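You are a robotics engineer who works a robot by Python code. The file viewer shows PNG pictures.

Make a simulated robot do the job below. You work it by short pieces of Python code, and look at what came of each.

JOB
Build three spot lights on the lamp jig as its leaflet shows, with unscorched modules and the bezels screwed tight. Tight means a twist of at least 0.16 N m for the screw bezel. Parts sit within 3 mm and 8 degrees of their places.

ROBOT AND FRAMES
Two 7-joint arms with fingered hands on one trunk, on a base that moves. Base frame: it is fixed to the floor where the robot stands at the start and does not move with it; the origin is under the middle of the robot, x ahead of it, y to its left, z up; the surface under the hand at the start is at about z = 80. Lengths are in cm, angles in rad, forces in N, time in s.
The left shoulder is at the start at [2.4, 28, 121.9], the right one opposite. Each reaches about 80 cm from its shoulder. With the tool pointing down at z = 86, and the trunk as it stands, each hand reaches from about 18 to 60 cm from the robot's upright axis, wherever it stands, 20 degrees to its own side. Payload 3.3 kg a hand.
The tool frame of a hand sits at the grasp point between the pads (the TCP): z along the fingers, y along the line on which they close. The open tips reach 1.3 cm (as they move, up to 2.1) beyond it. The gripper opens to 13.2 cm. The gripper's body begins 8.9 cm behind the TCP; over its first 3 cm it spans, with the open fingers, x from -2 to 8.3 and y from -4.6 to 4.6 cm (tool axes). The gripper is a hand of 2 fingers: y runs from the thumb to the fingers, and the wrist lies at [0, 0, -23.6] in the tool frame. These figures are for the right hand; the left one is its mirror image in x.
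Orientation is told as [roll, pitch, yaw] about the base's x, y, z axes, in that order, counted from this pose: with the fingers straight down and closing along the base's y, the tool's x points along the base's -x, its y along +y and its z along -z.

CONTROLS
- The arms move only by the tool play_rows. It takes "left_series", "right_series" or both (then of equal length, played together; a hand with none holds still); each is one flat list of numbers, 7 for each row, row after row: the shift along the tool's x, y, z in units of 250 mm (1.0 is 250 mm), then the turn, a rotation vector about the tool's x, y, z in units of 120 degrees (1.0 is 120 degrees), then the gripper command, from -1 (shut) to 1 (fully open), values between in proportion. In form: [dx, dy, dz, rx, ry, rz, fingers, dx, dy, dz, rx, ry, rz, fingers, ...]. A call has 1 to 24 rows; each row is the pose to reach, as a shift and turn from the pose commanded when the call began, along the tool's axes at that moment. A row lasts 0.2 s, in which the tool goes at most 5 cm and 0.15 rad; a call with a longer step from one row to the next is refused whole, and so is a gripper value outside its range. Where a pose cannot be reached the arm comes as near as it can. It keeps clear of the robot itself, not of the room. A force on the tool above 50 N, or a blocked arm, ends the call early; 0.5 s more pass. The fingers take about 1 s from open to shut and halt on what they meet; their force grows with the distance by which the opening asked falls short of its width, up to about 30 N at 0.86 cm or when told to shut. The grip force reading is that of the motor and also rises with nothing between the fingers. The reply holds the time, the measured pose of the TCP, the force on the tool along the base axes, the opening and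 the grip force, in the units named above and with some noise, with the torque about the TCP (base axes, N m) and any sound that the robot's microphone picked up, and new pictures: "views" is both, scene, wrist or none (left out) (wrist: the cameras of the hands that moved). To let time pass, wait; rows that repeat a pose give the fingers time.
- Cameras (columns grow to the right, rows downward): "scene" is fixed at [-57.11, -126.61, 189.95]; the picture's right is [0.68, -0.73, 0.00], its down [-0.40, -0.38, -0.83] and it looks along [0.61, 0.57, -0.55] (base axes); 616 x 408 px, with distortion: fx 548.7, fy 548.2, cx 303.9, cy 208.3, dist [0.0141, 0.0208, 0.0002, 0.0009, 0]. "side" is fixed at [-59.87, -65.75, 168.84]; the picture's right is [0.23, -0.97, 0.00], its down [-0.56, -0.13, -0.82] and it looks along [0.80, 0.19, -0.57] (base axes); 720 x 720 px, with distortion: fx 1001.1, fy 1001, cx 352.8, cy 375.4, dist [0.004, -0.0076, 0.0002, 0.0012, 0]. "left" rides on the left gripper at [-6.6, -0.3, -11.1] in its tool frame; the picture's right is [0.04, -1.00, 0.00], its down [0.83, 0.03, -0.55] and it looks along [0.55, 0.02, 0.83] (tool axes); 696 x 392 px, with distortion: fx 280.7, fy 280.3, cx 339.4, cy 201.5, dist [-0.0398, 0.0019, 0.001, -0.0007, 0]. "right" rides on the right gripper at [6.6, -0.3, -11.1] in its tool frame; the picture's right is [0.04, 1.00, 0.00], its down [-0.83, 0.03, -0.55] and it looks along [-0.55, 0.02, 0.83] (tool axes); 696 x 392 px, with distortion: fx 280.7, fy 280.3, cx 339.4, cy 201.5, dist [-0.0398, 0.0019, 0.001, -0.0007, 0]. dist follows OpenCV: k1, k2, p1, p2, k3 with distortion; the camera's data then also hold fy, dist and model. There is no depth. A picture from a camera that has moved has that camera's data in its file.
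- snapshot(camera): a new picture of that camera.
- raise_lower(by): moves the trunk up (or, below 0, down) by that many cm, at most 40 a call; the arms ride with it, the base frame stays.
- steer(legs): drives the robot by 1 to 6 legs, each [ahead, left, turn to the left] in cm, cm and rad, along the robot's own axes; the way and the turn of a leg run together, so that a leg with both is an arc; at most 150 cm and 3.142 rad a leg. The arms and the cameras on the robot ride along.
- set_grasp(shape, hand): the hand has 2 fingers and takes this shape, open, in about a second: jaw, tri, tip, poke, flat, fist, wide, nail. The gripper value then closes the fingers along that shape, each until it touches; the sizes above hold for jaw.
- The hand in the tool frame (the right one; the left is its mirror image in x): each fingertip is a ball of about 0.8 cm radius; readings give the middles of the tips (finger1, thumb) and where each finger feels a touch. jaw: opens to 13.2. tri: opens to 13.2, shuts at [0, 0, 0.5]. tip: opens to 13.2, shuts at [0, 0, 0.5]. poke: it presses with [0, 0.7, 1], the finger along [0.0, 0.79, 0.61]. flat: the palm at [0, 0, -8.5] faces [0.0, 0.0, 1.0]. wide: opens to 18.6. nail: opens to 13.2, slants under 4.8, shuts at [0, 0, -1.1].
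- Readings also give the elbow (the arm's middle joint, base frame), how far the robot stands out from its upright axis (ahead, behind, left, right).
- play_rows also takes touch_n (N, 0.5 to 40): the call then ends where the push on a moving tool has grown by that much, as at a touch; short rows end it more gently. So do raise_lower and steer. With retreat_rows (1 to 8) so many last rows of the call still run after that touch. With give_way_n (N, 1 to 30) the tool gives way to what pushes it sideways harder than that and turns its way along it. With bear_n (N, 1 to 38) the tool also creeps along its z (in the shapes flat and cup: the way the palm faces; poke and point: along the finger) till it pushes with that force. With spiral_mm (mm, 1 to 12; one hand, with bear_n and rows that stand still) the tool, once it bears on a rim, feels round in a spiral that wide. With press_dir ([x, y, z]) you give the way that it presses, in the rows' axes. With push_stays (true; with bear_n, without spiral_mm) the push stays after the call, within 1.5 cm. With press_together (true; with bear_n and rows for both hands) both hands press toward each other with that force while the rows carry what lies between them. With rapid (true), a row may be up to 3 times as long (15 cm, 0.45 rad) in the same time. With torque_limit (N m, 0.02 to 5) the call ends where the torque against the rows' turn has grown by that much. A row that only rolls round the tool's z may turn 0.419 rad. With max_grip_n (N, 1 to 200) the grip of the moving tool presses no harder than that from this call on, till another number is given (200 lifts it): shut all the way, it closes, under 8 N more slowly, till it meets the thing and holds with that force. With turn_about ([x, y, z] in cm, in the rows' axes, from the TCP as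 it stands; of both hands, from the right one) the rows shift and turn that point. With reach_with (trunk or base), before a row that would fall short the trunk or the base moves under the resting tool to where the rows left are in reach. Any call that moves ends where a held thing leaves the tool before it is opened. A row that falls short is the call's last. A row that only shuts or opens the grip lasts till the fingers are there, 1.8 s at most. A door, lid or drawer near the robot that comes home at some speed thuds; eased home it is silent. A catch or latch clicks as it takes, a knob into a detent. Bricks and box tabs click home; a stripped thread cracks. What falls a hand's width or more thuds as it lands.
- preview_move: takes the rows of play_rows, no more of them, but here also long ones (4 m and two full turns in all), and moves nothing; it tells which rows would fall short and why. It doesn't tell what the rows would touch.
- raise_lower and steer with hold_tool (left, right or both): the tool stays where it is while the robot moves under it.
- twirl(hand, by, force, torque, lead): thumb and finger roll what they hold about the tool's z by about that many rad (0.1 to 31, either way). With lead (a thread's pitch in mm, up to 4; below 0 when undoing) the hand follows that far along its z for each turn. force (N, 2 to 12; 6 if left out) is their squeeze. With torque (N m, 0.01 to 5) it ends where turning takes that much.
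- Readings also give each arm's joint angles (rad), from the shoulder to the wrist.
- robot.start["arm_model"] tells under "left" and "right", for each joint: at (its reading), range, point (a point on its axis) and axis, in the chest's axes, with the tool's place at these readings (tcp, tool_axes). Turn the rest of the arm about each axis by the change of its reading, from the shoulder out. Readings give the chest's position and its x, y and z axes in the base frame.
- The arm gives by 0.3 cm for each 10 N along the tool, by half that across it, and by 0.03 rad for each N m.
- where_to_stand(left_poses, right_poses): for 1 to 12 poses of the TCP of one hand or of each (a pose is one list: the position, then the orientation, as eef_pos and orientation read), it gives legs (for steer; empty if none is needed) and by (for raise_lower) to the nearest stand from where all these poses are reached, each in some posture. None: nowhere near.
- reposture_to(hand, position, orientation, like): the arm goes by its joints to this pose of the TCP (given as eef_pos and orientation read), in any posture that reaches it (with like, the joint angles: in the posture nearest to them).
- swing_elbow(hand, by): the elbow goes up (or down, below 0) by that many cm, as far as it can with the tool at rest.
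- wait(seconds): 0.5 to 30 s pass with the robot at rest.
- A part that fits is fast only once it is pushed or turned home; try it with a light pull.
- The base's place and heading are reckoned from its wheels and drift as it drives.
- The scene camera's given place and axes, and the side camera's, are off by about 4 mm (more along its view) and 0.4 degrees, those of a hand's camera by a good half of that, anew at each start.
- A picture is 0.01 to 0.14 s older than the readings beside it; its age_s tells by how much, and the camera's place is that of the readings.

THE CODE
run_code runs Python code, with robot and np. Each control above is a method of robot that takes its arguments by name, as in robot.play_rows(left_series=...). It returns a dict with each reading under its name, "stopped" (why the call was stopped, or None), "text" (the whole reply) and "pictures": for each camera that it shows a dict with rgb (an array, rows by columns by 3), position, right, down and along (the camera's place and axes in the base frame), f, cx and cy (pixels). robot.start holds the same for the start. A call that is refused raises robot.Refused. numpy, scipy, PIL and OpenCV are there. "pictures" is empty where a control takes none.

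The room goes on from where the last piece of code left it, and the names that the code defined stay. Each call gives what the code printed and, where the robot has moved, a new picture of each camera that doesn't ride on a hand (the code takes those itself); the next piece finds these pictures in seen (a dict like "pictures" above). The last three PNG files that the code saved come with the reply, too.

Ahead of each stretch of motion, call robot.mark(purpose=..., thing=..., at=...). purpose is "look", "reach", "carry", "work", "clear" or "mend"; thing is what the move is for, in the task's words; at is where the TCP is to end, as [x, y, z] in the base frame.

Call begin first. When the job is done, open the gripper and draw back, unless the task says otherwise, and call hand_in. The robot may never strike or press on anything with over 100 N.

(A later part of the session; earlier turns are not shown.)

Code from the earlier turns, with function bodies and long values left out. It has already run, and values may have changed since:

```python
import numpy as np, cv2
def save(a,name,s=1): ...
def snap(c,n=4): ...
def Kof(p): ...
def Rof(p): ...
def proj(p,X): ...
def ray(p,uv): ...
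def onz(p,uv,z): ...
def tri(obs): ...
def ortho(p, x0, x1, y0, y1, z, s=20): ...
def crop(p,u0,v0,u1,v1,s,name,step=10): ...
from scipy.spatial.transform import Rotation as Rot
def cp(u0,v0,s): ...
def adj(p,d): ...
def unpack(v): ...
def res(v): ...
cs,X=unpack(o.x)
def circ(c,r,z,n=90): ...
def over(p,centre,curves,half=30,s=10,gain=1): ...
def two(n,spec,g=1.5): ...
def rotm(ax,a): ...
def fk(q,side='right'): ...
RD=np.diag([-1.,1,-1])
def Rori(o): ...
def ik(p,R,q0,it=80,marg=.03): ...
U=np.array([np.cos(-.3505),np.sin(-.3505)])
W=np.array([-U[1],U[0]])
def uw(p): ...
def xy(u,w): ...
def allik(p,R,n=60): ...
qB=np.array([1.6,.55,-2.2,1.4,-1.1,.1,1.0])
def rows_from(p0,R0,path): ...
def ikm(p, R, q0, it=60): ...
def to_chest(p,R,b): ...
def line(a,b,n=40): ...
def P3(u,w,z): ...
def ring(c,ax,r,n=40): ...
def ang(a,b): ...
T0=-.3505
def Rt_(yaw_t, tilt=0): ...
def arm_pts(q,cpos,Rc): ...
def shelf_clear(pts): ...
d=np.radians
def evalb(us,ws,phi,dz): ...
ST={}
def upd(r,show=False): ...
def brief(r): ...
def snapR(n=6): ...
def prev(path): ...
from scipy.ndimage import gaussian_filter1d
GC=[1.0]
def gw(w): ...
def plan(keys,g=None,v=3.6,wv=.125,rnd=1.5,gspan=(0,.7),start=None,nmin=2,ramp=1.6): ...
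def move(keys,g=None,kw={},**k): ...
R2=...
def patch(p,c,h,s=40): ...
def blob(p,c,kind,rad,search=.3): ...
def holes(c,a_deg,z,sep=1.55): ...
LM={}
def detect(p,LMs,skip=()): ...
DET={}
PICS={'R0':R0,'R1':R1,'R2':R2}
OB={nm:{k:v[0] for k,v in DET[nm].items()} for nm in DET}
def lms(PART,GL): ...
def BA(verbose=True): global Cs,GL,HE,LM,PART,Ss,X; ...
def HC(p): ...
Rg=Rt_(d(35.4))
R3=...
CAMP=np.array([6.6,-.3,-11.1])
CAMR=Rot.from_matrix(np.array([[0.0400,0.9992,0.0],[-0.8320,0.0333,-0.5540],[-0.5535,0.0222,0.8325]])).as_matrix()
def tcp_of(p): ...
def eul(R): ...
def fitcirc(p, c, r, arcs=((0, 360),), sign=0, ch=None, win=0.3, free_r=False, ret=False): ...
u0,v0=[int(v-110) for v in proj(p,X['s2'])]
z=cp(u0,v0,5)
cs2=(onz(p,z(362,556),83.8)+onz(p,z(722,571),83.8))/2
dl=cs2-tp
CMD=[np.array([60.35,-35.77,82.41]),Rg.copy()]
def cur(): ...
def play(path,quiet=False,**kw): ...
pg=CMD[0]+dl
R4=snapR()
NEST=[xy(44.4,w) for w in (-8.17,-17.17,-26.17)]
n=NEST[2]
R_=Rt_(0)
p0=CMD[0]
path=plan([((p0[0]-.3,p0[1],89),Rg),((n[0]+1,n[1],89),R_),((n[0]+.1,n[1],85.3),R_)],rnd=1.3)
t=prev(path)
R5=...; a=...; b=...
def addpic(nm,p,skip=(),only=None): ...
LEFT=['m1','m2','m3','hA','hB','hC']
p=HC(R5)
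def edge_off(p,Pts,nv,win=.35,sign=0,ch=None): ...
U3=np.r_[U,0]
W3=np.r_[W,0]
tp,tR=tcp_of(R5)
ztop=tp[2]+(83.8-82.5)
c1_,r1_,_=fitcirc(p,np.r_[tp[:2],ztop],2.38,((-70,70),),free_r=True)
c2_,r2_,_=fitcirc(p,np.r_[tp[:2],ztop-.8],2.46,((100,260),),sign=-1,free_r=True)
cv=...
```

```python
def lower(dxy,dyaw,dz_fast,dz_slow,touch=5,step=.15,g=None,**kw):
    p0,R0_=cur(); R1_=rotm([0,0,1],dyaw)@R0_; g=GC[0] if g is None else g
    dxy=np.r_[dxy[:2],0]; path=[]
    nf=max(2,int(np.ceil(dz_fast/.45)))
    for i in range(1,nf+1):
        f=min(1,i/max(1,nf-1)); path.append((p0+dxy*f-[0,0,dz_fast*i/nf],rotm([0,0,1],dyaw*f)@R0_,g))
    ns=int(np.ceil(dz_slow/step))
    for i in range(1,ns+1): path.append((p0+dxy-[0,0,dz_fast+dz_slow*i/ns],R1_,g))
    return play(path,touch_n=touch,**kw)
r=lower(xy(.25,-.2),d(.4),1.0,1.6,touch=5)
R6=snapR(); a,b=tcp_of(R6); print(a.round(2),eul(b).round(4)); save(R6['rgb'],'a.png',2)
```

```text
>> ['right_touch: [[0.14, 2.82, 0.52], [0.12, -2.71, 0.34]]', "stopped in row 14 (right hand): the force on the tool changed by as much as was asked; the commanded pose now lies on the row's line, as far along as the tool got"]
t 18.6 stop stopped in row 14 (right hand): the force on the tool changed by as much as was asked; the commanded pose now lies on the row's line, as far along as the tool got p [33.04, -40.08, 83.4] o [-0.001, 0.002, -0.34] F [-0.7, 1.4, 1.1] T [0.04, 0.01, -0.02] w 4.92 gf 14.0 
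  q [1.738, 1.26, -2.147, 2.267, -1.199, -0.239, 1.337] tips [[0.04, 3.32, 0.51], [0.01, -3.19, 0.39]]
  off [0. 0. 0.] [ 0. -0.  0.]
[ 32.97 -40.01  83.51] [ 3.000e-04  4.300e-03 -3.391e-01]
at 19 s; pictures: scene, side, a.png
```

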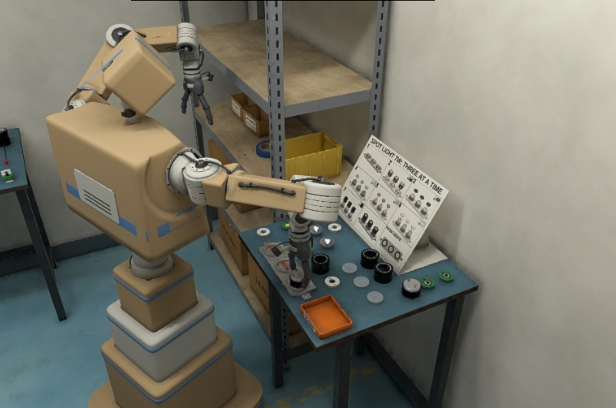

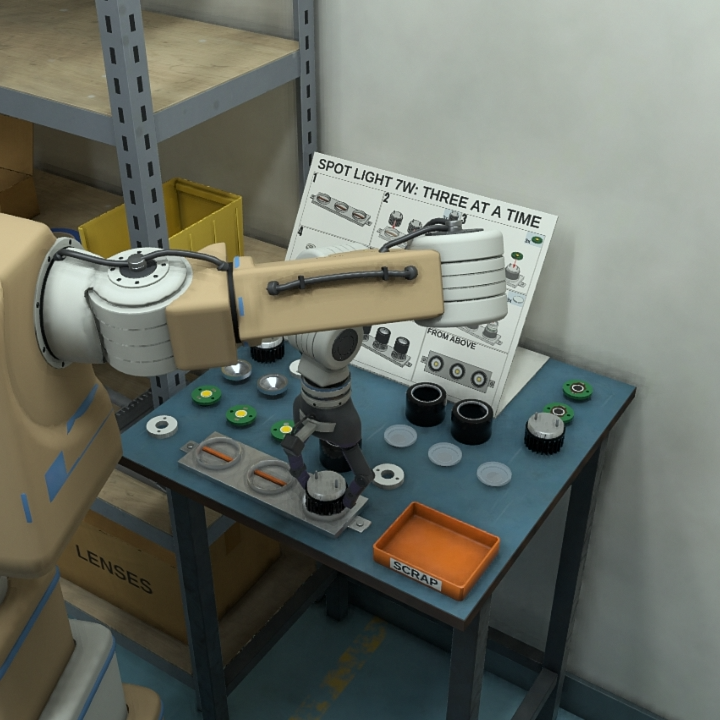

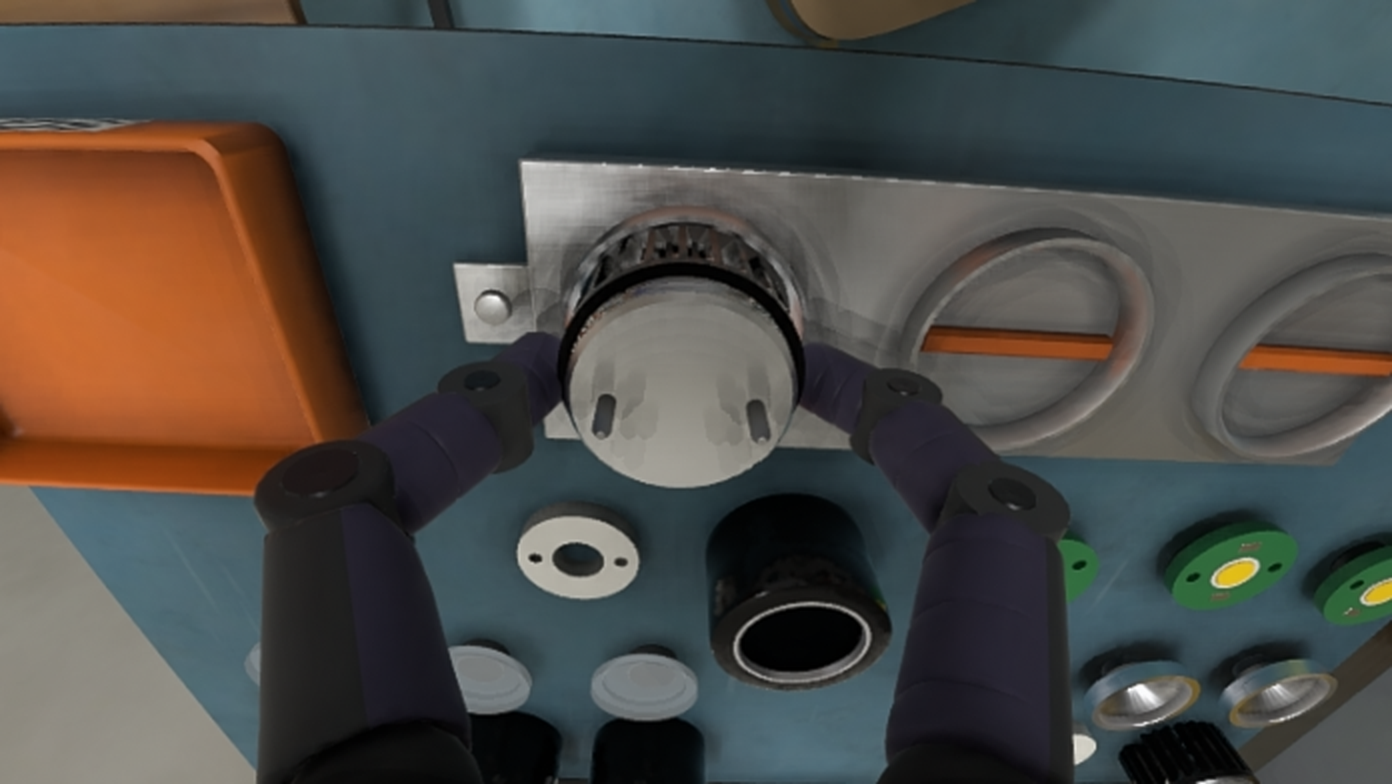

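```python
def jigfit(p,verbose=True,near=None,far=(),right=(),left=()):
    # plate 8 x 26: returns centre u at w=-17.17, w shift, angle, z
    v=np.array([44.5,0.,0.,80.85])
    for it in range(4):
        Rj=rotm([0,0,1],T0+v[2]); c=np.r_[xy(v[0],-17.17+v[1]),v[3]]
        A=[];b=[]
        for lst,loc,nl in [(near,lambda t:(-4,t),(1,0)),(far,lambda t:(4,t),(-1,0)),(right,lambda t:(t,-13),(0,1)),(left,lambda t:(t,13),(0,-1))]:
            if not len(lst): continue
            L=np.array([[*loc(t),0] for t in lst],float); Pt=c+L@Rj.T; nv=Rj@np.r_[nl,0]
            e=edge_off(p,Pt,nv,.4 if it==0 else .2,sign=1,ch=(1,0,-.5))
            for l,pt,ee in zip(L,Pt,e):
                dd=pt-p['position']
                A.append([nv@U3,nv@W3,nv@np.cross([0,0,1],pt-c),-(nv@dd)/dd[2]]); b.append(ee)
        A=np.array(A);b=np.array(b); w=np.ones(len(b))
        for _ in range(8):
            x=np.linalg.lstsq(np.vstack([A*w[:,None],np.eye(4)*.02]),np.r_[b*w,np.zeros(4)],rcond=None)[0]; w=1/np.sqrt(1+((b-A@x)/.03)**2)
        v+=x
    if verbose: print('jig u %.2f w %.2f ang %.2f z %.2f  res %.3f'%(v[0],-17.17+v[1],np.degrees(v[2]),v[3],np.median(abs(b-A@x))))
    return v
p=HC(R6)
v=jigfit(p,near=np.arange(-12.5,9,1.),far=[-5.5,-5,-4.5,2,3,4,5,6,7,8,9],right=[-3.6,-3,-2.5,-2])
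tp,tR=tcp_of(R6)
for zt in (84.5,84.7,84.9):
    c1_,r1_,_=fitcirc(p,np.r_[tp[:2],zt],2.35,((-70,70),),free_r=True); c2_,r2_,_=fitcirc(p,np.r_[tp[:2],zt-.8],2.44,((100,260),),sign=-1,free_r=True)
    print(zt,uw(c1_).round(2),round(r1_,3),uw(c2_).round(2),round(r2_,3))
print(uw(X['s3']),uw(X['s1']))
for yw,tl,nest in [(-20,13,1),(-35,14,1),(-45,15,1)]:
    c=X['s3']; Rg=Rt_(d(yw),d(tl)); Rp=Rt_(d(yw-2.6),d(tl)); n=NEST[nest]
    pth=[(CMD[0]+[0,0,6],CMD[1],0),((c[0],c[1],89),Rg,0),((c[0],c[1],82.6),Rg,0),((c[0],c[1],89),Rg,0),((n[0],n[1],89),Rp,0),((n[0],n[1],83.4),Rp,0)]
    print(yw,tl,prev(pth))
```

```text
jig u 44.57 w -17.20 ang 0.30 z 80.90  res 0.009
84.5 [ 44.75 -26.28] 2.44 [ 44.75 -26.28] 2.53
84.7 [ 44.62 -26.29] 2.392 [ 44.62 -26.29] 2.482
84.9 [ 44.49 -26.29] 2.343 [ 44.5 -26.3] 2.434
[ 72.41992573 -43.83206954] [68.99747127  2.33814649]
-20 13 every row is in reach
right fingertips at the last pose, as now bent (base frame): [[38.1, -29.1, 82.8], [33.6, -33.8, 82.9]]
-35 14 every row is in reach
right fingertips at the last pose, as now bent (base frame): [[38.6, -29.8, 82.8], [33.1, -33.2, 82.9]]
-45 15 right hand would fall short: row 5 (row 5: joint 7 at its end (1 is at the shoulder); short by 0.8 cm and 0.0 rad; another posture of the arm reaches the last pose; with reach_with the robot looks for a place from which the rows are in reach)
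right fingertips at the last pose, as now bent (base frame): [[38.9, -30.3, 82.8], [32.8, -32.7, 82.9]]
at 19 s; pictures: scene, side
```

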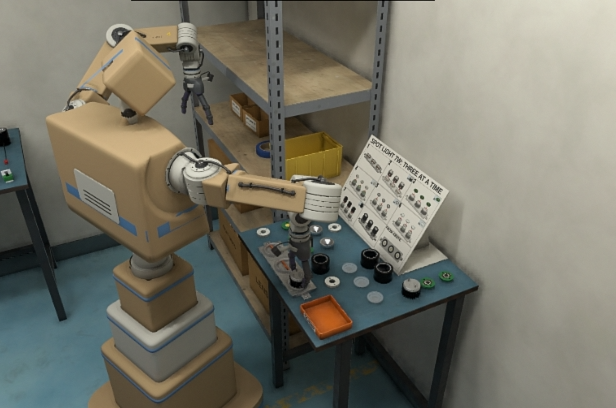

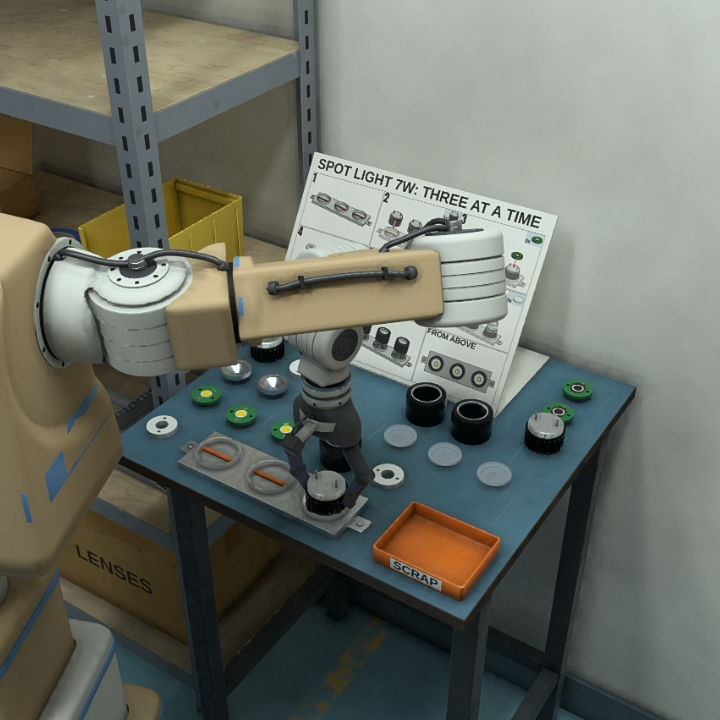

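```python
def openup(w):
    p0,R0_=cur(); return [(p0,R0_,gw(w))]
def seq(first,keys,g=None,**k):
    # rows 'first' followed by a smooth path, in one call
    g0=GC[0]; GC[0]=first[-1][2]; pa=plan(keys,g,start=(first[-1][0],first[-1][1]),**k); GC[0]=g0; return first+pa
robot.mark(purpose='clear',thing='heat sink',at=[float(CMD[0][0]),float(CMD[0][1]),88.5])
p0,R0_=cur()
r=play(openup(6.8)+[(p0+[0,0,.7],R0_,gw(6.8))][:0])
c=X['s3']; Rg=Rt_(d(-22),d(13))
robot.mark(purpose='reach',thing='heat sink',at=[float(c[0]),float(c[1]),82.5])
path=plan([((p0[0],p0[1],89.5),R0_),(np.r_[c[:2],82.5]-Rg[:,2]*7,Rg),(np.r_[c[:2],82.5],Rg)],gw(7.0),rnd=1.4)
t=prev(path); print(t,len(path))
if t.startswith('every'):
    r=play(path); R7=snapR(); a,b=tcp_of(R7); print(a.round(2),eul(b).round(4)); save(R7['rgb'],'a.png',2)
    p=HC(R7)
    c1_,r1_,e1=fitcirc(p,np.r_[c[:2],83.85],2.37,((-70,70),),win=.45,sign=-1); c2_,r2_,e2=fitcirc(p,np.r_[c[:2],83.05],2.455,((100,260),),sign=-1,win=.45)
    print(c1_,e1,c2_,e2,c)
    save(over(p,c1_,[circ(c1_,2.37,83.85)]+[line(pp,pp+[0,0,1.1],5) for pp in holes(c1_,2.6,83.85)],90,6,1.3),'b.png')
```

```text
>> ['right_mean force: [0.18, 0.4, 0.56]']
t 19.6 stop None p [32.9, -40.09, 83.3] o [-0.003, 0.002, -0.34] F [0.4, 0.7, 0.7] T [-0.01, 0.0, 0.03] w 6.76 gf 0.0 
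  q [1.737, 1.262, -2.149, 2.265, -1.197, -0.243, 1.335] tips [[-0.04, 4.22, 0.51], [0.0, -4.17, 0.41]]
  off [-0.14 -0.01 -0.1 ] [-0.002 -0.     0.   ]
every row is in reach
right fingertips at the last pose, as now bent (base frame): [[55.7, -63.1, 81.9], [50.1, -69.3, 82.0]] 14
t 23.5 stop None p [52.86, -65.99, 82.39] o [-0.004, -0.225, -0.736] F [-0.2, 0.7, -0.1] T [0.01, 0.01, -0.03] w 6.85 gf 0.0 
  q [1.515, 0.932, -2.168, 0.648, -0.901, 0.332, 0.71] tips [[-0.04, 4.22, 0.51], [-0.02, -4.28, 0.43]]
  off [-0.11  0.04 -0.11] [-0.004  0.002 -0.002]
[ 52.93 -65.86  82.33] [-0.0046 -0.2266 -0.7343]
[ 52.86690495 -65.96801666  83.85      ] 0.010427004583201489 [ 52.94567678 -66.02740549  83.05      ] 0.0116014574179087 [ 52.96637129 -66.03377526  83.79727501]
at 24 s; pictures: scene, side, a.png, b.png
```

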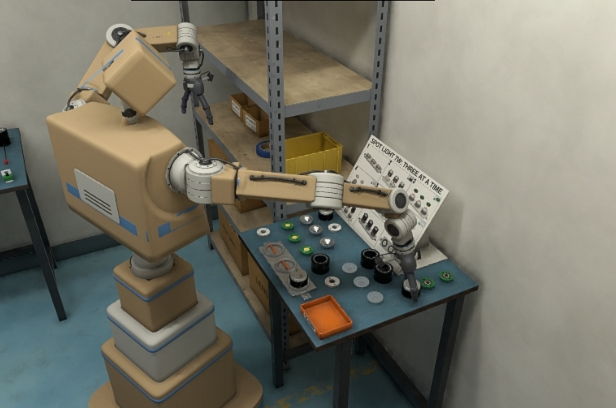

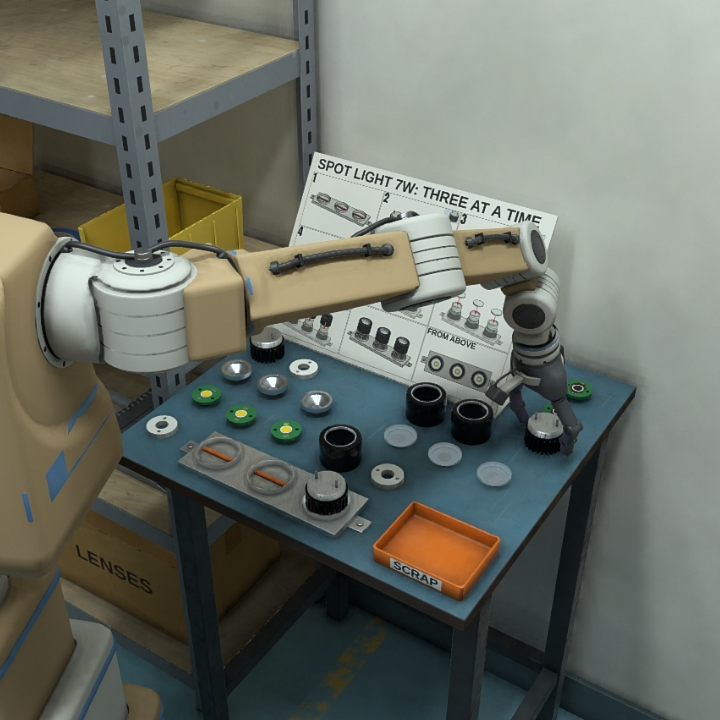

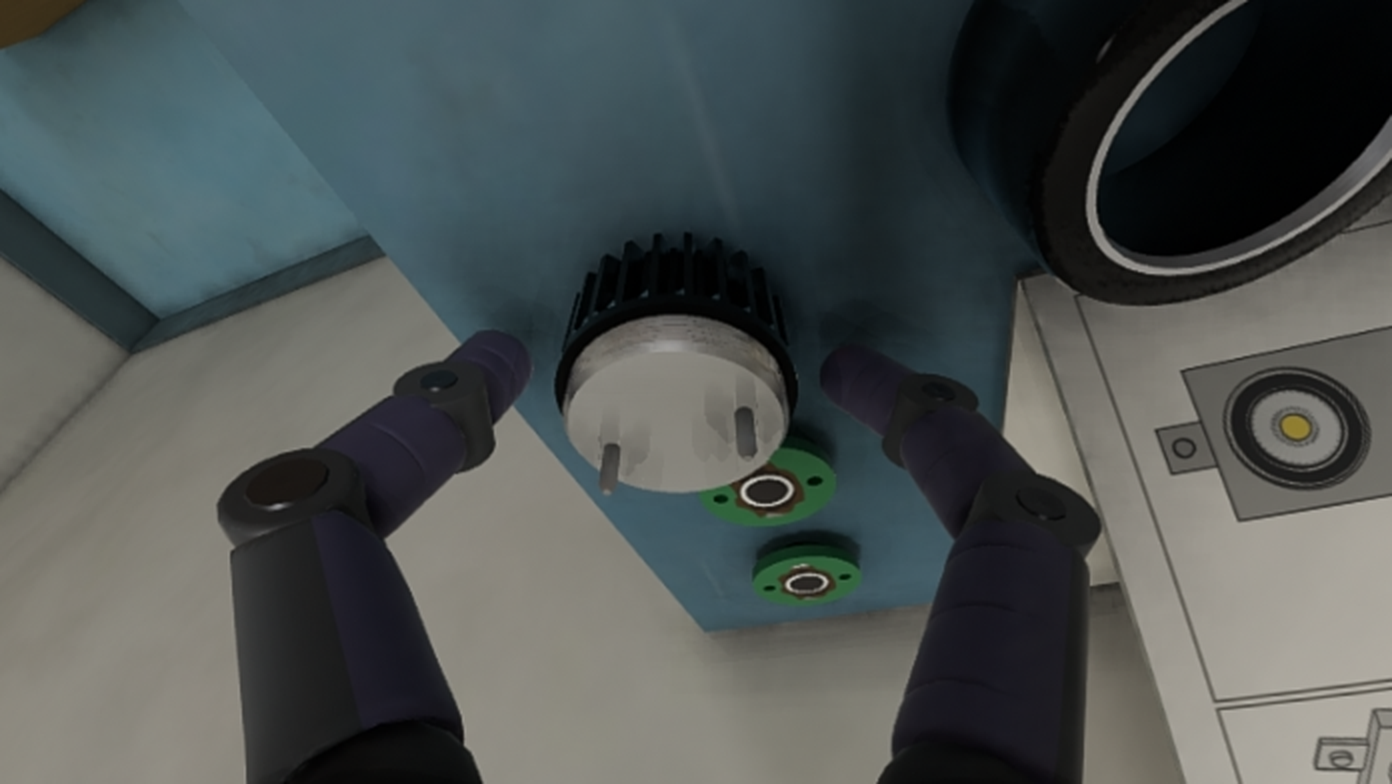

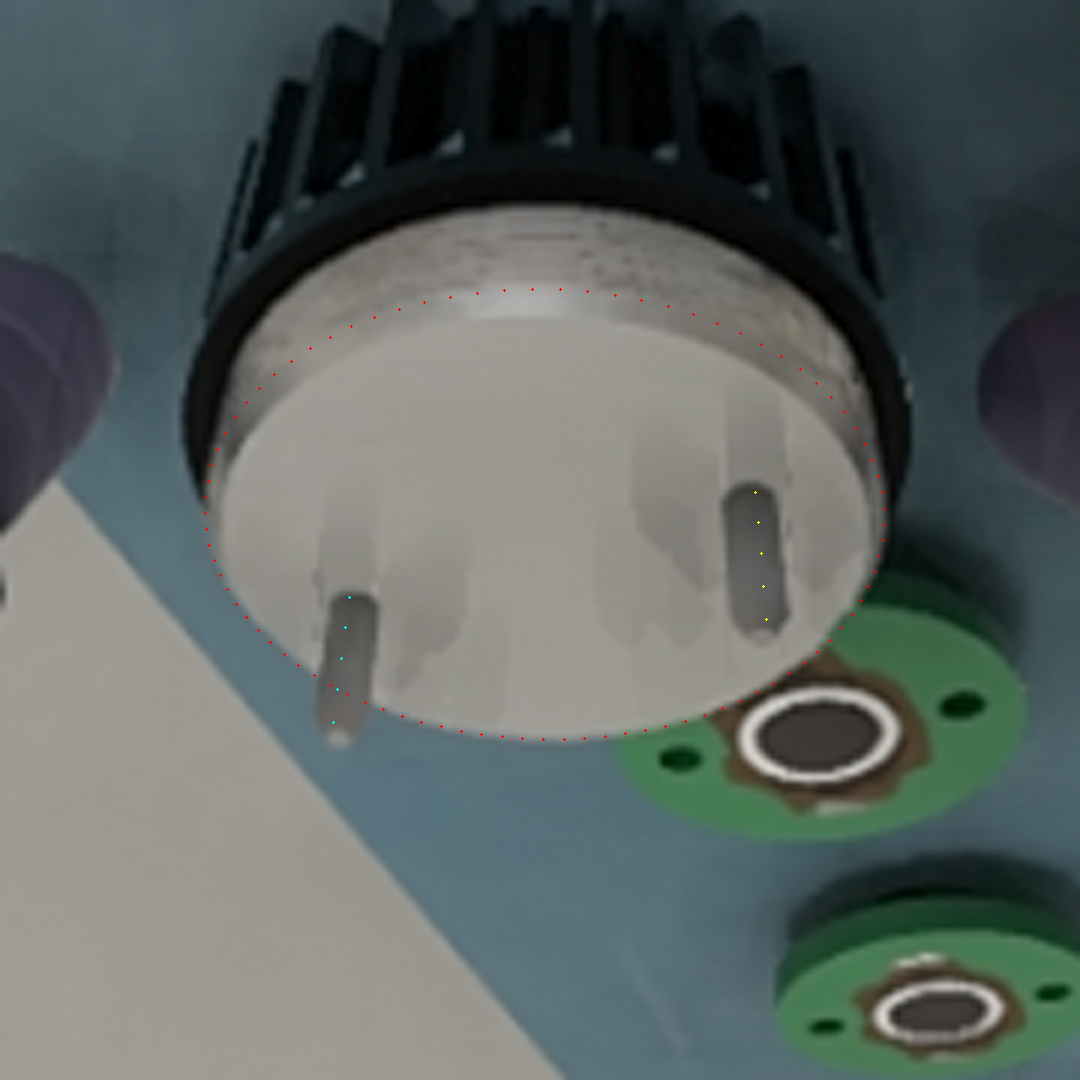

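```python
pg=CMD[0]+[-.05,-.05,0]; Rg=CMD[1]
r=play([(pg,Rg,gw(6.3)),(pg,Rg,-1)],max_grip_n=14)
NEST=[xy(44.55,w) for w in (-8.2,-17.2,-26.2)]
n=NEST[1]; Rp=Rt_(d(-22-3),d(13))
if 4.6<r['right_grip_width']<5.3:
    robot.mark(purpose='carry',thing='heat sink',at=[float(n[0]),float(n[1]),83.3])
    tgt=np.r_[n,85.2]
    path=plan([((pg[0]-.3,pg[1],89),Rg),(np.r_[n+U*1.,89.3],Rp),(tgt,Rp)],rnd=1.2)
    t=prev(path); print(t,len(path))
    if t.startswith('every'):
        r=play(path); R8=snapR(); a,b=tcp_of(R8); print(a.round(2),eul(b).round(4)); save(R8['rgb'],'a.png',2)
```

```text
>> ['right_touch: [[-0.06, 2.77, 0.54], [0.02, -2.62, 0.4]]']
t 25.0 stop None p [52.81, -66.18, 82.2] o [-0.004, -0.225, -0.736] F [0.0, -0.5, 0.3] T [-0.03, 0.02, -0.01] w 4.97 gf 13.8 
  q [1.511, 0.93, -2.169, 0.641, -0.899, 0.337, 0.709] tips [[0.01, 3.21, 0.53], [-0.01, -3.29, 0.36]]
  off [-0.11 -0.1  -0.3 ] [-0.004  0.002 -0.002]
every row is in reach
right fingertips at the last pose, as now bent (base frame): [[38.2, -29.3, 84.6], [33.6, -33.9, 84.7]] 15
  >> ['right_touch: [[-0.04, 2.63, 0.54], [0.01, -2.7, 0.43]]']
t 29.0 stop None p [35.91, -31.68, 85.18] o [0.002, -0.228, -0.792] F [-0.6, -0.5, -0.9] T [-0.02, 0.0, -0.01] w 4.94 gf 13.8 
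  q [1.777, 0.621, -2.222, 2.429, -1.29, -0.422, 2.597] tips [[0.01, 3.21, 0.53], [-0.01, -3.29, 0.36]]
  off [-0.03 -0.23 -0.02] [ 0.002 -0.001 -0.005]
[ 35.87 -31.51  85.16] [ 0.0014 -0.2295 -0.791 ]
at 29 s; pictures: scene, side, a.png
```

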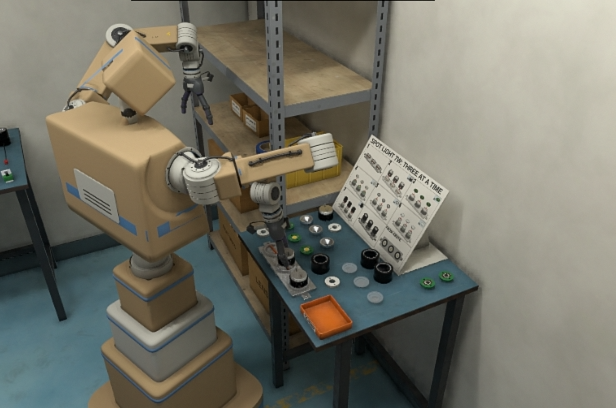

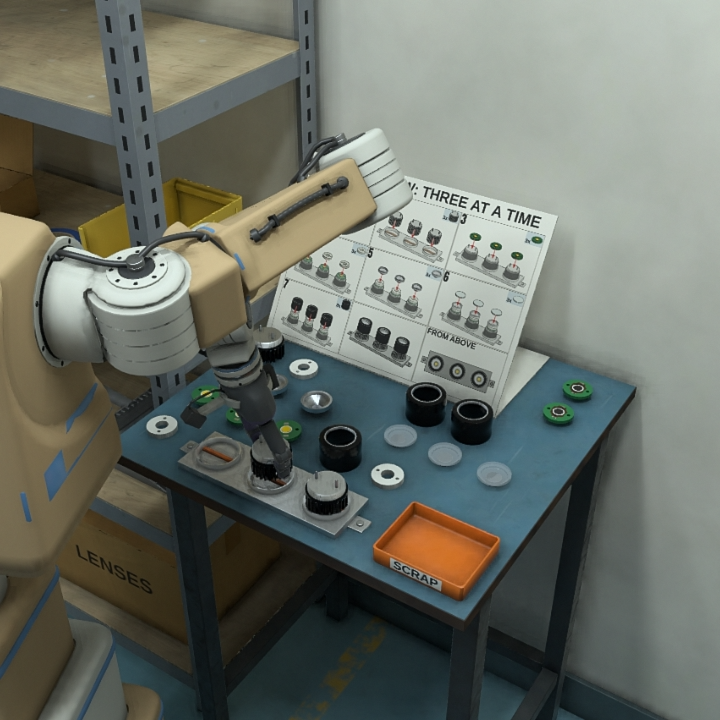

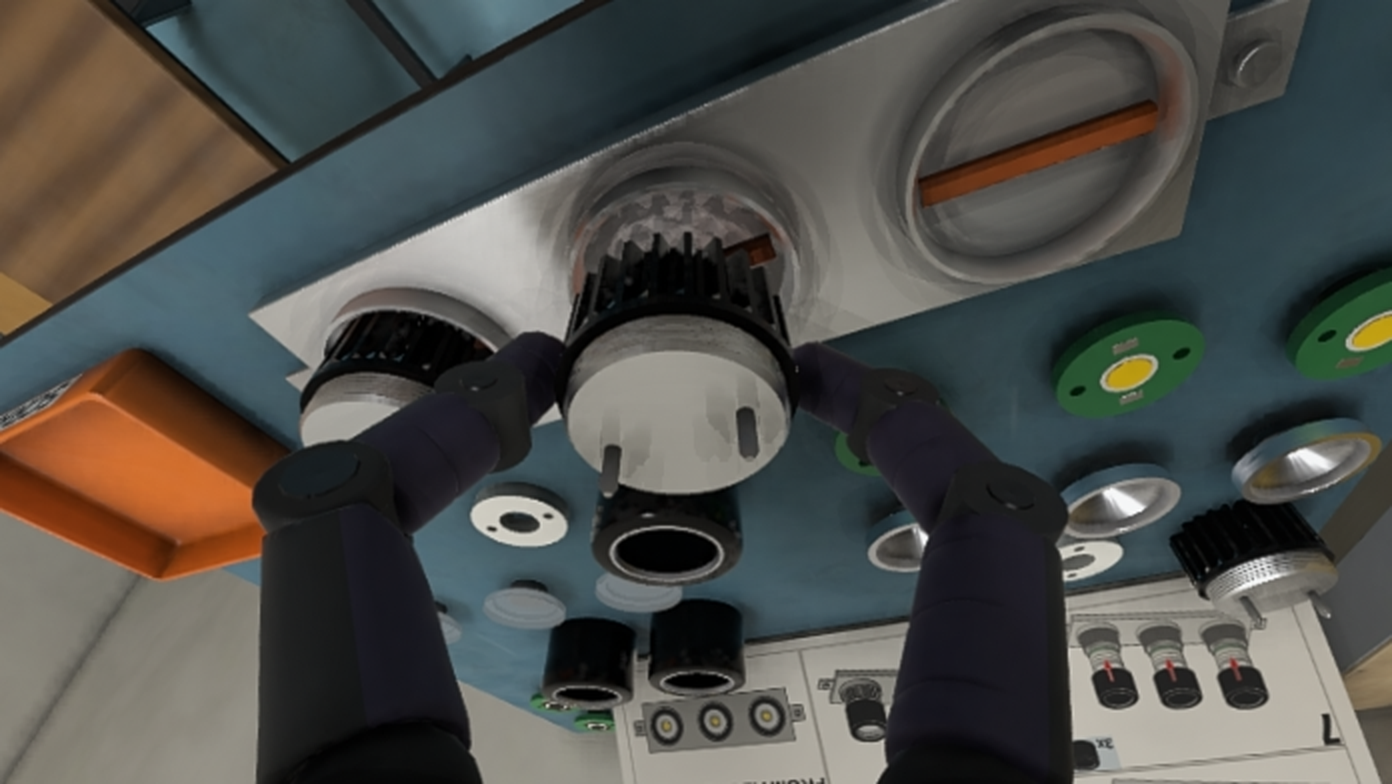

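```python
from scipy.ndimage import map_coordinates
def Rpose(v): return Rot.from_rotvec([v[4],v[5],0]).as_matrix()@rotm([0,0,1],T0+v[3])
def arc_el(cl,r,z,camL,a0,a1,step,sign,ch=0):
    # local circle; angles from the direction away from the camera; sign: +1 brighter outside
    b=np.arctan2(cl[1]-camL[1],cl[0]-camL[0]); t=b+np.radians(np.arange(a0,a1+1e-6,step)); n=np.c_[np.cos(t),np.sin(t),0*t]; c=np.array([cl[0],cl[1],z])
    tg=np.c_[-n[:,1],n[:,0],0*t]
    return [(c+r*n[i],tg[i],n[i],sign,ch) for i in range(len(t))]
def pin_el(cl,camL,z0=0,z1=.85,r=.18,base=True):
    v=np.array(cl)-camL[:2]; v/=np.linalg.norm(v); s=np.array([-v[1],v[0],0]); E=[]
    for z in np.arange(z0+.1,z1,.08):
        for k in (1,-1): E.append((np.r_[cl,z]+k*r*s,np.array([0,0,1.]),k*s,1,0))
    if base: E+=arc_el(cl,r,z0,camL,120,240,10,1)
    return E
CHS=[np.array([1,1,1])/3,np.array([1,0,0.]),np.array([-.3,1,-.7]),np.array([1,0,-.5])]
def fitmodel(p,model,v0,free=(0,1,2,3),wins=(5,3,2,1.5,1.5),prior=None,mask=None,show=None,half=80,s=6,gain=1.2):
    v=np.r_[v0,np.zeros(6-len(v0))].astype(float); vp=v.copy(); imgs=[p['rgb'].astype(np.float32)@c for c in CHS]; free=list(free)
    H,Wd=imgs[0].shape
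    for wn in wins:
        R=Rpose(v); E=model(R.T@(p['position']-v[:3]))
        L=np.array([e[0] for e in E]); Tg=np.array([e[1] for e in E]); N=np.array([e[2] for e in E]); sg=np.array([e[3] for e in E]); chn=np.array([e[4] for e in E])
        f=lambda v_,L_=L:proj(p,L_@Rpose(v_).T+v_[:3])
        uv=f(v); tg=f(v,L+.01*Tg)-uv; n=np.c_[-tg[:,1],tg[:,0]]; n/=np.linalg.norm(n,axis=1,keepdims=True); n*=np.sign(((f(v,L+.01*N)-uv)*n).sum(1))[:,None]
        ss=np.arange(-wn-1.5,wn+1.51,.1); Q=uv[:,None,:]+n[:,None,:]*ss[None,:,None]; pr=np.zeros(Q.shape[:2])
        for c in set(chn): pr[chn==c]=map_coordinates(imgs[c],[Q[chn==c][...,1],Q[chn==c][...,0]],order=3,mode='nearest')
        g=gaussian_filter1d(pr,5,axis=1,order=1,mode='nearest')[:,15:-15]*10; g=np.where(sg[:,None]==0,abs(g),g*sg[:,None]); k=g.argmax(1); e=ss[15:-15][k]
        w0=np.clip(g.max(1)/8,0,1)*((k>0)&(k<g.shape[1]-1))*((uv[:,0]>3)&(uv[:,0]<Wd-4)&(uv[:,1]>3)&(uv[:,1]<H-4))
        if mask is not None: w0=w0*~mask[np.clip(uv[:,1].round().astype(int),0,H-1),np.clip(uv[:,0].round().astype(int),0,Wd-1)]
        J=np.stack([((f(v+1e-3*np.eye(6)[i])-uv)*n).sum(1)/1e-3 for i in free],1); w=w0.copy()
        pw=np.array([.3/(prior or {}).get(i,3.) for i in free])
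        for _ in range(10):
            A=np.vstack([J*w[:,None],np.diag(pw)]); x=np.linalg.lstsq(A,np.r_[e*w,pw*(vp-v)[free]],rcond=None)[0]; rr=e-J@x; w=w0/np.sqrt(1+(rr/(.3 if wn<3 else .8))**2)
        v[free]+=x
    sd=np.sqrt(np.diag(np.linalg.inv(A.T@A)))*.4
    print('   fit u %.3f w %.3f z %.3f ang %.2f tilt %s | res %.2f n %d/%d sd %s'%(*uw(v),v[2],np.degrees(v[3]),np.degrees([v[4:]@U,v[4:]@W]).round(1),np.median(abs(rr[w0>.3])) if (w0>.3).any() else -1,(w>.5).sum(),len(w),sd.round(3)))
    if show is not None: show.append(over(p,v[:3],[(L@Rpose(v).T+v[:3])[w>.3],(L@Rpose(v).T+v[:3])[w<=.3]],half,s,gain))
    return v
def m_sink(camL):
    E=arc_el((0,0),2.46,-.8,camL,105,255,4,-1)
    steep=np.hypot(*camL[:2])/camL[2]<1
    E+=arc_el((0,0),*((2.45,-.2) if steep else (2.25,0)),camL,-60,60,4,0)
    return E+pin_el((0,1.55),camL)+pin_el((0,-1.55),camL)
sh=[]
fitmodel(HC(R5),m_sink,np.r_[xy(44.4,-25.96),86.69,0],show=sh)
fitmodel(HC(R6),m_sink,np.r_[xy(44.57,-26.28),84.8,0])
fitmodel(HC(R7),m_sink,np.r_[52.95,-66.03,83.8,.05])
p=HC(R8); tp,tR=tcp_of(R8)
vs=fitmodel(p,m_sink,np.r_[tp[:2],tp[2]+1.5,0],show=sh)
v=jigfit(p,near=np.arange(-12.5,9,1.),far=np.arange(4,12.6,1),left=[2,2.5,3,3.5],right=[-3.6,-3.2,-2.8])
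save(np.hstack(sh),'a.png')
```

```text
fit u 44.357 w -25.959 z 86.772 ang -0.45 tilt [0. 0.] | res 0.38 n 85/135 sd [0.007 0.004 0.013 0.004]
   fit u 44.532 w -26.289 z 84.896 ang 0.39 tilt [0. 0.] | res 0.20 n 111/135 sd [0.006 0.003 0.011 0.003]
   fit u 72.405 w -43.842 z 83.866 ang 4.58 tilt [0. 0.] | res 0.28 n 93/135 sd [0.009 0.007 0.011 0.004]
   fit u 44.499 w -17.403 z 86.810 ang 2.37 tilt [0. 0.] | res 0.29 n 92/135 sd [0.009 0.008 0.011 0.004]
jig u 44.57 w -17.28 ang 0.28 z 80.89  res 0.008
at 29 s; pictures: a.png
```

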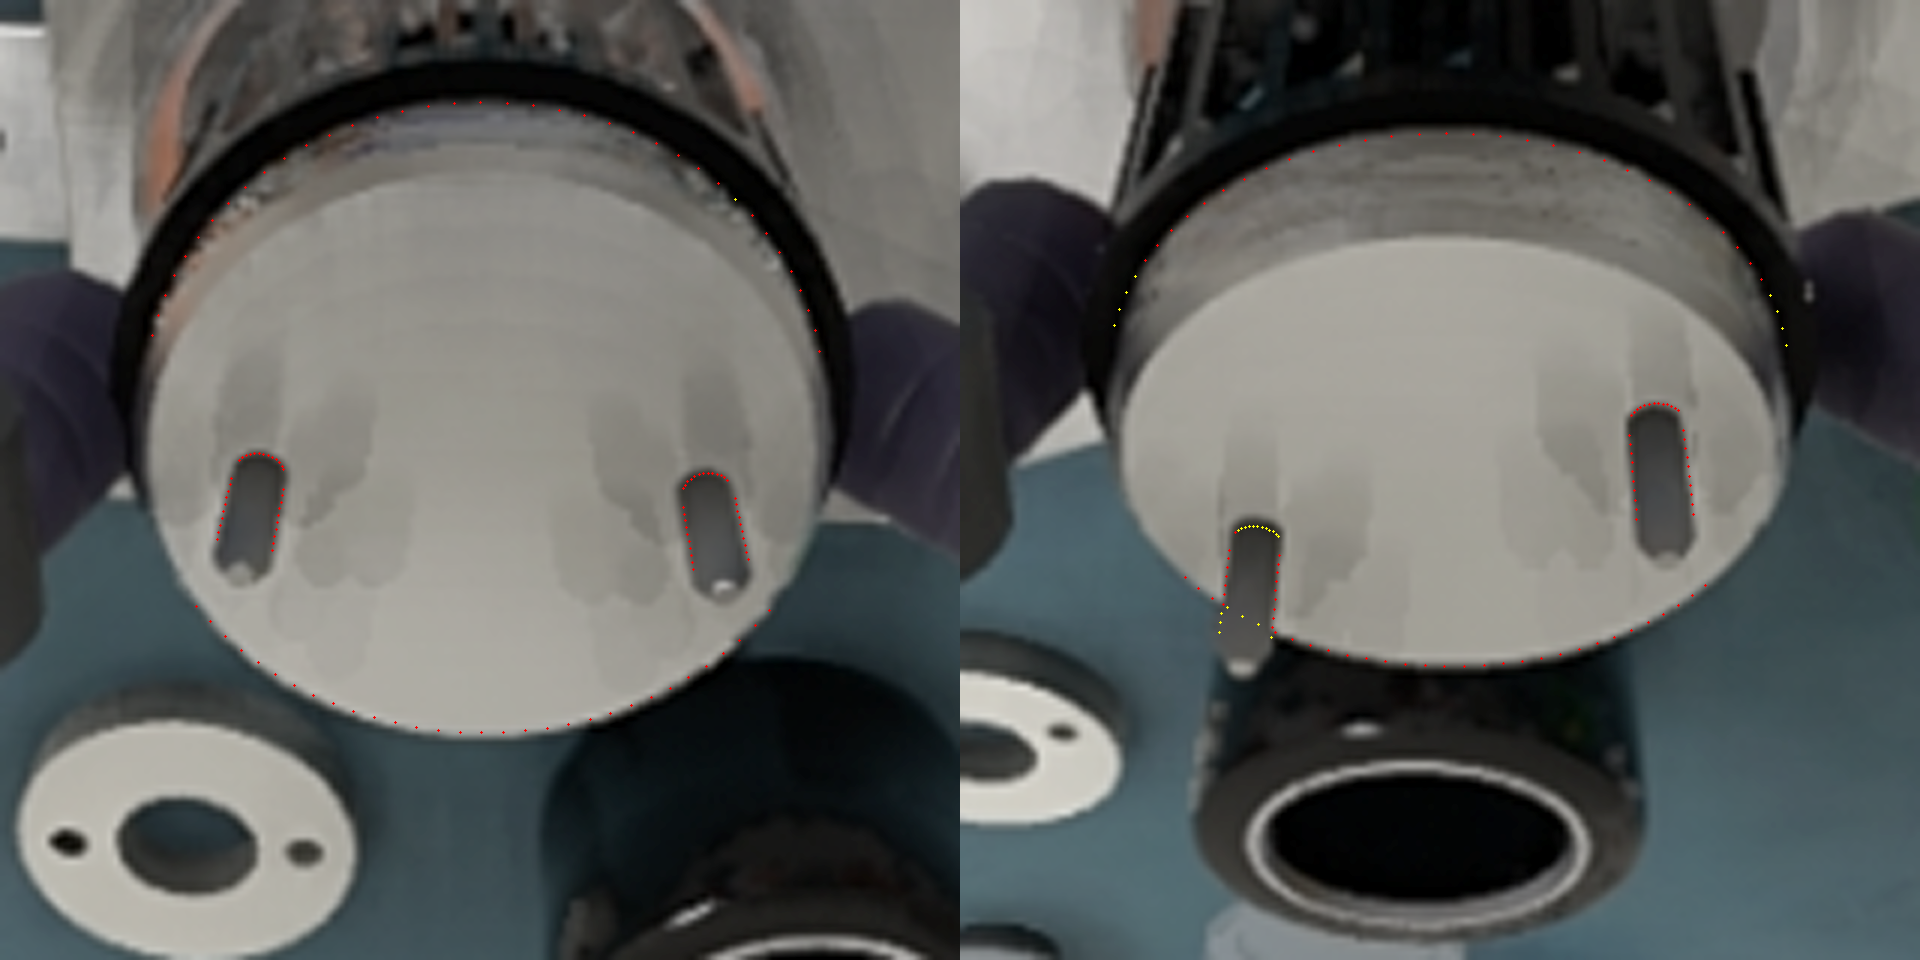

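```python
import io,contextlib
SK=dict(rt=2.46,zf=-.8,rc=2.45,zc=-.2,rf=2.25,rp=.18)
def m_sink(camL,parts=False):
    A=arc_el((0,0),SK['rt'],SK['zf'],camL,105,255,4,-1)
    k=np.hypot(*camL[:2])/camL[2]
    B=arc_el((0,0),*((SK['rc'],SK['zc']) if k<1 else (SK['rf'],0)),camL,-60,60,4,0)
    return A+B+pin_el((0,1.55),camL,r=SK['rp'])+pin_el((0,-1.55),camL,r=SK['rp'])
def m_pins(camL): return pin_el((0,1.55),camL,r=SK['rp'])+pin_el((0,-1.55),camL,r=SK['rp'])
for rp in (.18,.19,.2):
    SK['rp']=rp; print(rp)
    for P_,v0_ in [(R5,np.r_[xy(44.36,-25.96),86.75,0]),(R6,np.r_[xy(44.55,-26.28),84.85,0]),(R7,np.r_[xy(72.4,-43.84),83.85,.07]),(R8,np.r_[xy(44.5,-17.4),86.8,.03])]:
        v_=fitmodel(HC(P_),m_pins,v0_,wins=(2,1.5,1.2,1.2))
        if rp==.19:
            for r_,z_,arcs,sg in [(2.46,-.8,((105,255),),-1),(2.25,0,((130,230),),0),(2.45,-.2,((-50,50),),0)]:
                c_,rr_,e_=fitcirc(HC(P_),v_[:3]+[0,0,z_],r_,arcs,sign=sg,free_r=True,win=.12); print('        ',z_,uw(c_-v_[:3]).round(3),round(rr_,3),round(e_,3))
```

```text
0.18
   fit u 44.401 w -25.967 z 86.674 ang -0.18 tilt [0. 0.] | res 0.28 n 55/66 sd [0.014 0.006 0.023 0.003]
   fit u 44.561 w -26.288 z 84.838 ang 0.43 tilt [0. 0.] | res 0.20 n 56/66 sd [0.013 0.005 0.021 0.003]
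   fit u 72.525 w -43.884 z 83.733 ang 3.56 tilt [0. 0.] | res 0.15 n 63/66 sd [0.017 0.014 0.02  0.004]
   fit u 44.657 w -17.466 z 86.628 ang 0.76 tilt [0. 0.] | res 0.11 n 63/66 sd [0.017 0.016 0.02  0.004]
0.19
   fit u 44.404 w -25.963 z 86.687 ang -0.12 tilt [0. 0.] | res 0.10 n 66/66 sd [0.011 0.005 0.018 0.003]
         -0.8 [-0.042 -0.   ] 2.432 0.009
         0 [-0.009  0.003] 2.308 0.003
         -0.2 [0.123 0.004] 2.405 0.002
   fit u 44.578 w -26.289 z 84.829 ang 0.43 tilt [0. 0.] | res 0.10 n 66/66 sd [0.01  0.004 0.018 0.003]
         -0.8 [-0.046 -0.004] 2.439 0.005
         0 [0.013 0.002] 2.323 0.001
         -0.2 [ 0.108 -0.004] 2.39 0.003
   fit u 72.543 w -43.891 z 83.728 ang 3.54 tilt [0. 0.] | res 0.10 n 66/66 sd [0.016 0.013 0.019 0.004]
         -0.8 [-0.117  0.044] 2.408 0.002
         0 [ 0.041 -0.014] 2.349 0.003
         -0.2 [ 0.23  -0.076] 2.358 0.006
   fit u 44.659 w -17.467 z 86.637 ang 0.70 tilt [0. 0.] | res 0.10 n 64/66 sd [0.015 0.014 0.018 0.003]
         -0.8 [-0.13   0.058] 2.396 0.001
         0 [-0.001  0.004] 2.318 0.0
         -0.2 [ 0.243 -0.104] 2.368 0.007
0.2
   fit u 44.407 w -25.963 z 86.700 ang -0.07 tilt [0. 0.] | res 0.10 n 66/66 sd [0.01  0.004 0.017 0.003]
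   fit u 44.584 w -26.289 z 84.839 ang 0.43 tilt [0. 0.] | res 0.10 n 66/66 sd [0.01  0.004 0.017 0.003]
   fit u 72.561 w -43.896 z 83.723 ang 3.44 tilt [0. 0.] | res 0.11 n 66/66 sd [0.017 0.014 0.02  0.004]
   fit u 44.669 w -17.472 z 86.638 ang 0.60 tilt [0. 0.] | res 0.12 n 64/66 sd [0.017 0.015 0.019 0.004]
at 29 s; pictures: none, as the robot has not moved
```

```python
SK.update(rt=2.42,zf=-.93,rc=2.335,zc=0,rf=2.325,rp=.195)
r=lower(xy(-.09,.19),d(-.4),.8,1.5,touch=5)
R9=snapR(); p=HC(R9); tp,tR=tcp_of(R9); sh=[]
vs=fitmodel(p,m_sink,np.r_[tp[:2],tp[2]+1.5,0],show=sh)
v=jigfit(p,near=np.arange(-12.5,6,1.),far=np.arange(4,11,1),right=[-3.6,-3.2,-2.8]); print('height',vs[2]-v[3])
save(R9['rgb'],'a.png',2)
c=X['s1']
for yw,tl in [(20,13),(30,14),(40,15)]:
    Rg=Rt_(d(yw),d(tl)); Rp=Rt_(d(yw+15),d(tl)); n=NEST[0]
    pth=[(CMD[0]+[0,0,6],CMD[1],0),(P3(60,-4,89),Rg,0),((c[0],c[1],88),Rg,0),((c[0],c[1],82.5),Rg,0),((c[0],c[1],88),Rg,0),((n[0],n[1],88),Rp,0),((n[0],n[1],83.4),Rp,0)]
    cpos=np.array(ST['chest position']); CHn=np.array(ST['chest axes']).T; cl=[]
    for pp,RR,_ in pth[1:5]:
        q,m=ikm(CHn.T@(np.array(pp)-cpos),CHn.T@RR,qB); cl.append((round(m,2),round(shelf_clear(arm_pts(q,cpos,CHn)),1)))
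    print(yw,tl,prev(pth).split('\n')[0],cl)
```

```text
>> ['right_touch: [[0.0, 2.7, 0.47], [0.06, -2.79, 0.36]]', "stopped in row 8 (right hand): the force on the tool changed by as much as was asked; the commanded pose now lies on the row's line, as far along as the tool got"]
t 31.2 stop stopped in row 8 (right hand): the force on the tool changed by as much as was asked; the commanded pose now lies on the row's line, as far along as the tool got p [36.01, -31.29, 83.78] o [0.002, -0.228, -0.792] F [-0.3, -0.3, -1.3] T [-0.01, 0.02, 0.0] w 4.93 gf 13.7 
  q [1.726, 0.607, -2.227, 2.388, -1.276, -0.461, 2.578] tips [[-0.03, 3.1, 0.42], [-0.01, -3.29, 0.36]]
  off [0. 0. 0.] [-0. -0.  0.]
   fit u 44.743 w -17.201 z 85.139 ang 0.03 tilt [0. 0.] | res 0.20 n 116/135 sd [0.008 0.007 0.011 0.004]
jig u 44.59 w -17.25 ang 0.32 z 80.88  res 0.010
height 4.262274540800021
20 13 every row is in reach [(np.float64(0.4), np.float64(9.4)), (np.float64(0.42), np.float64(3.5)), (np.float64(0.38), np.float64(3.3)), (np.float64(0.42), np.float64(3.5))]
30 14 every row is in reach [(np.float64(0.44), np.float64(10.1)), (np.float64(0.44), np.float64(5.0)), (np.float64(0.43), np.float64(4.9)), (np.float64(0.44), np.float64(5.0))]
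40 15 every row is in reach [(np.float64(0.48), np.float64(10.9)), (np.float64(0.45), np.float64(6.3)), (np.float64(0.44), np.float64(6.3)), (np.float64(0.45), np.float64(6.3))]
at 31 s; pictures: scene, side, a.png
```

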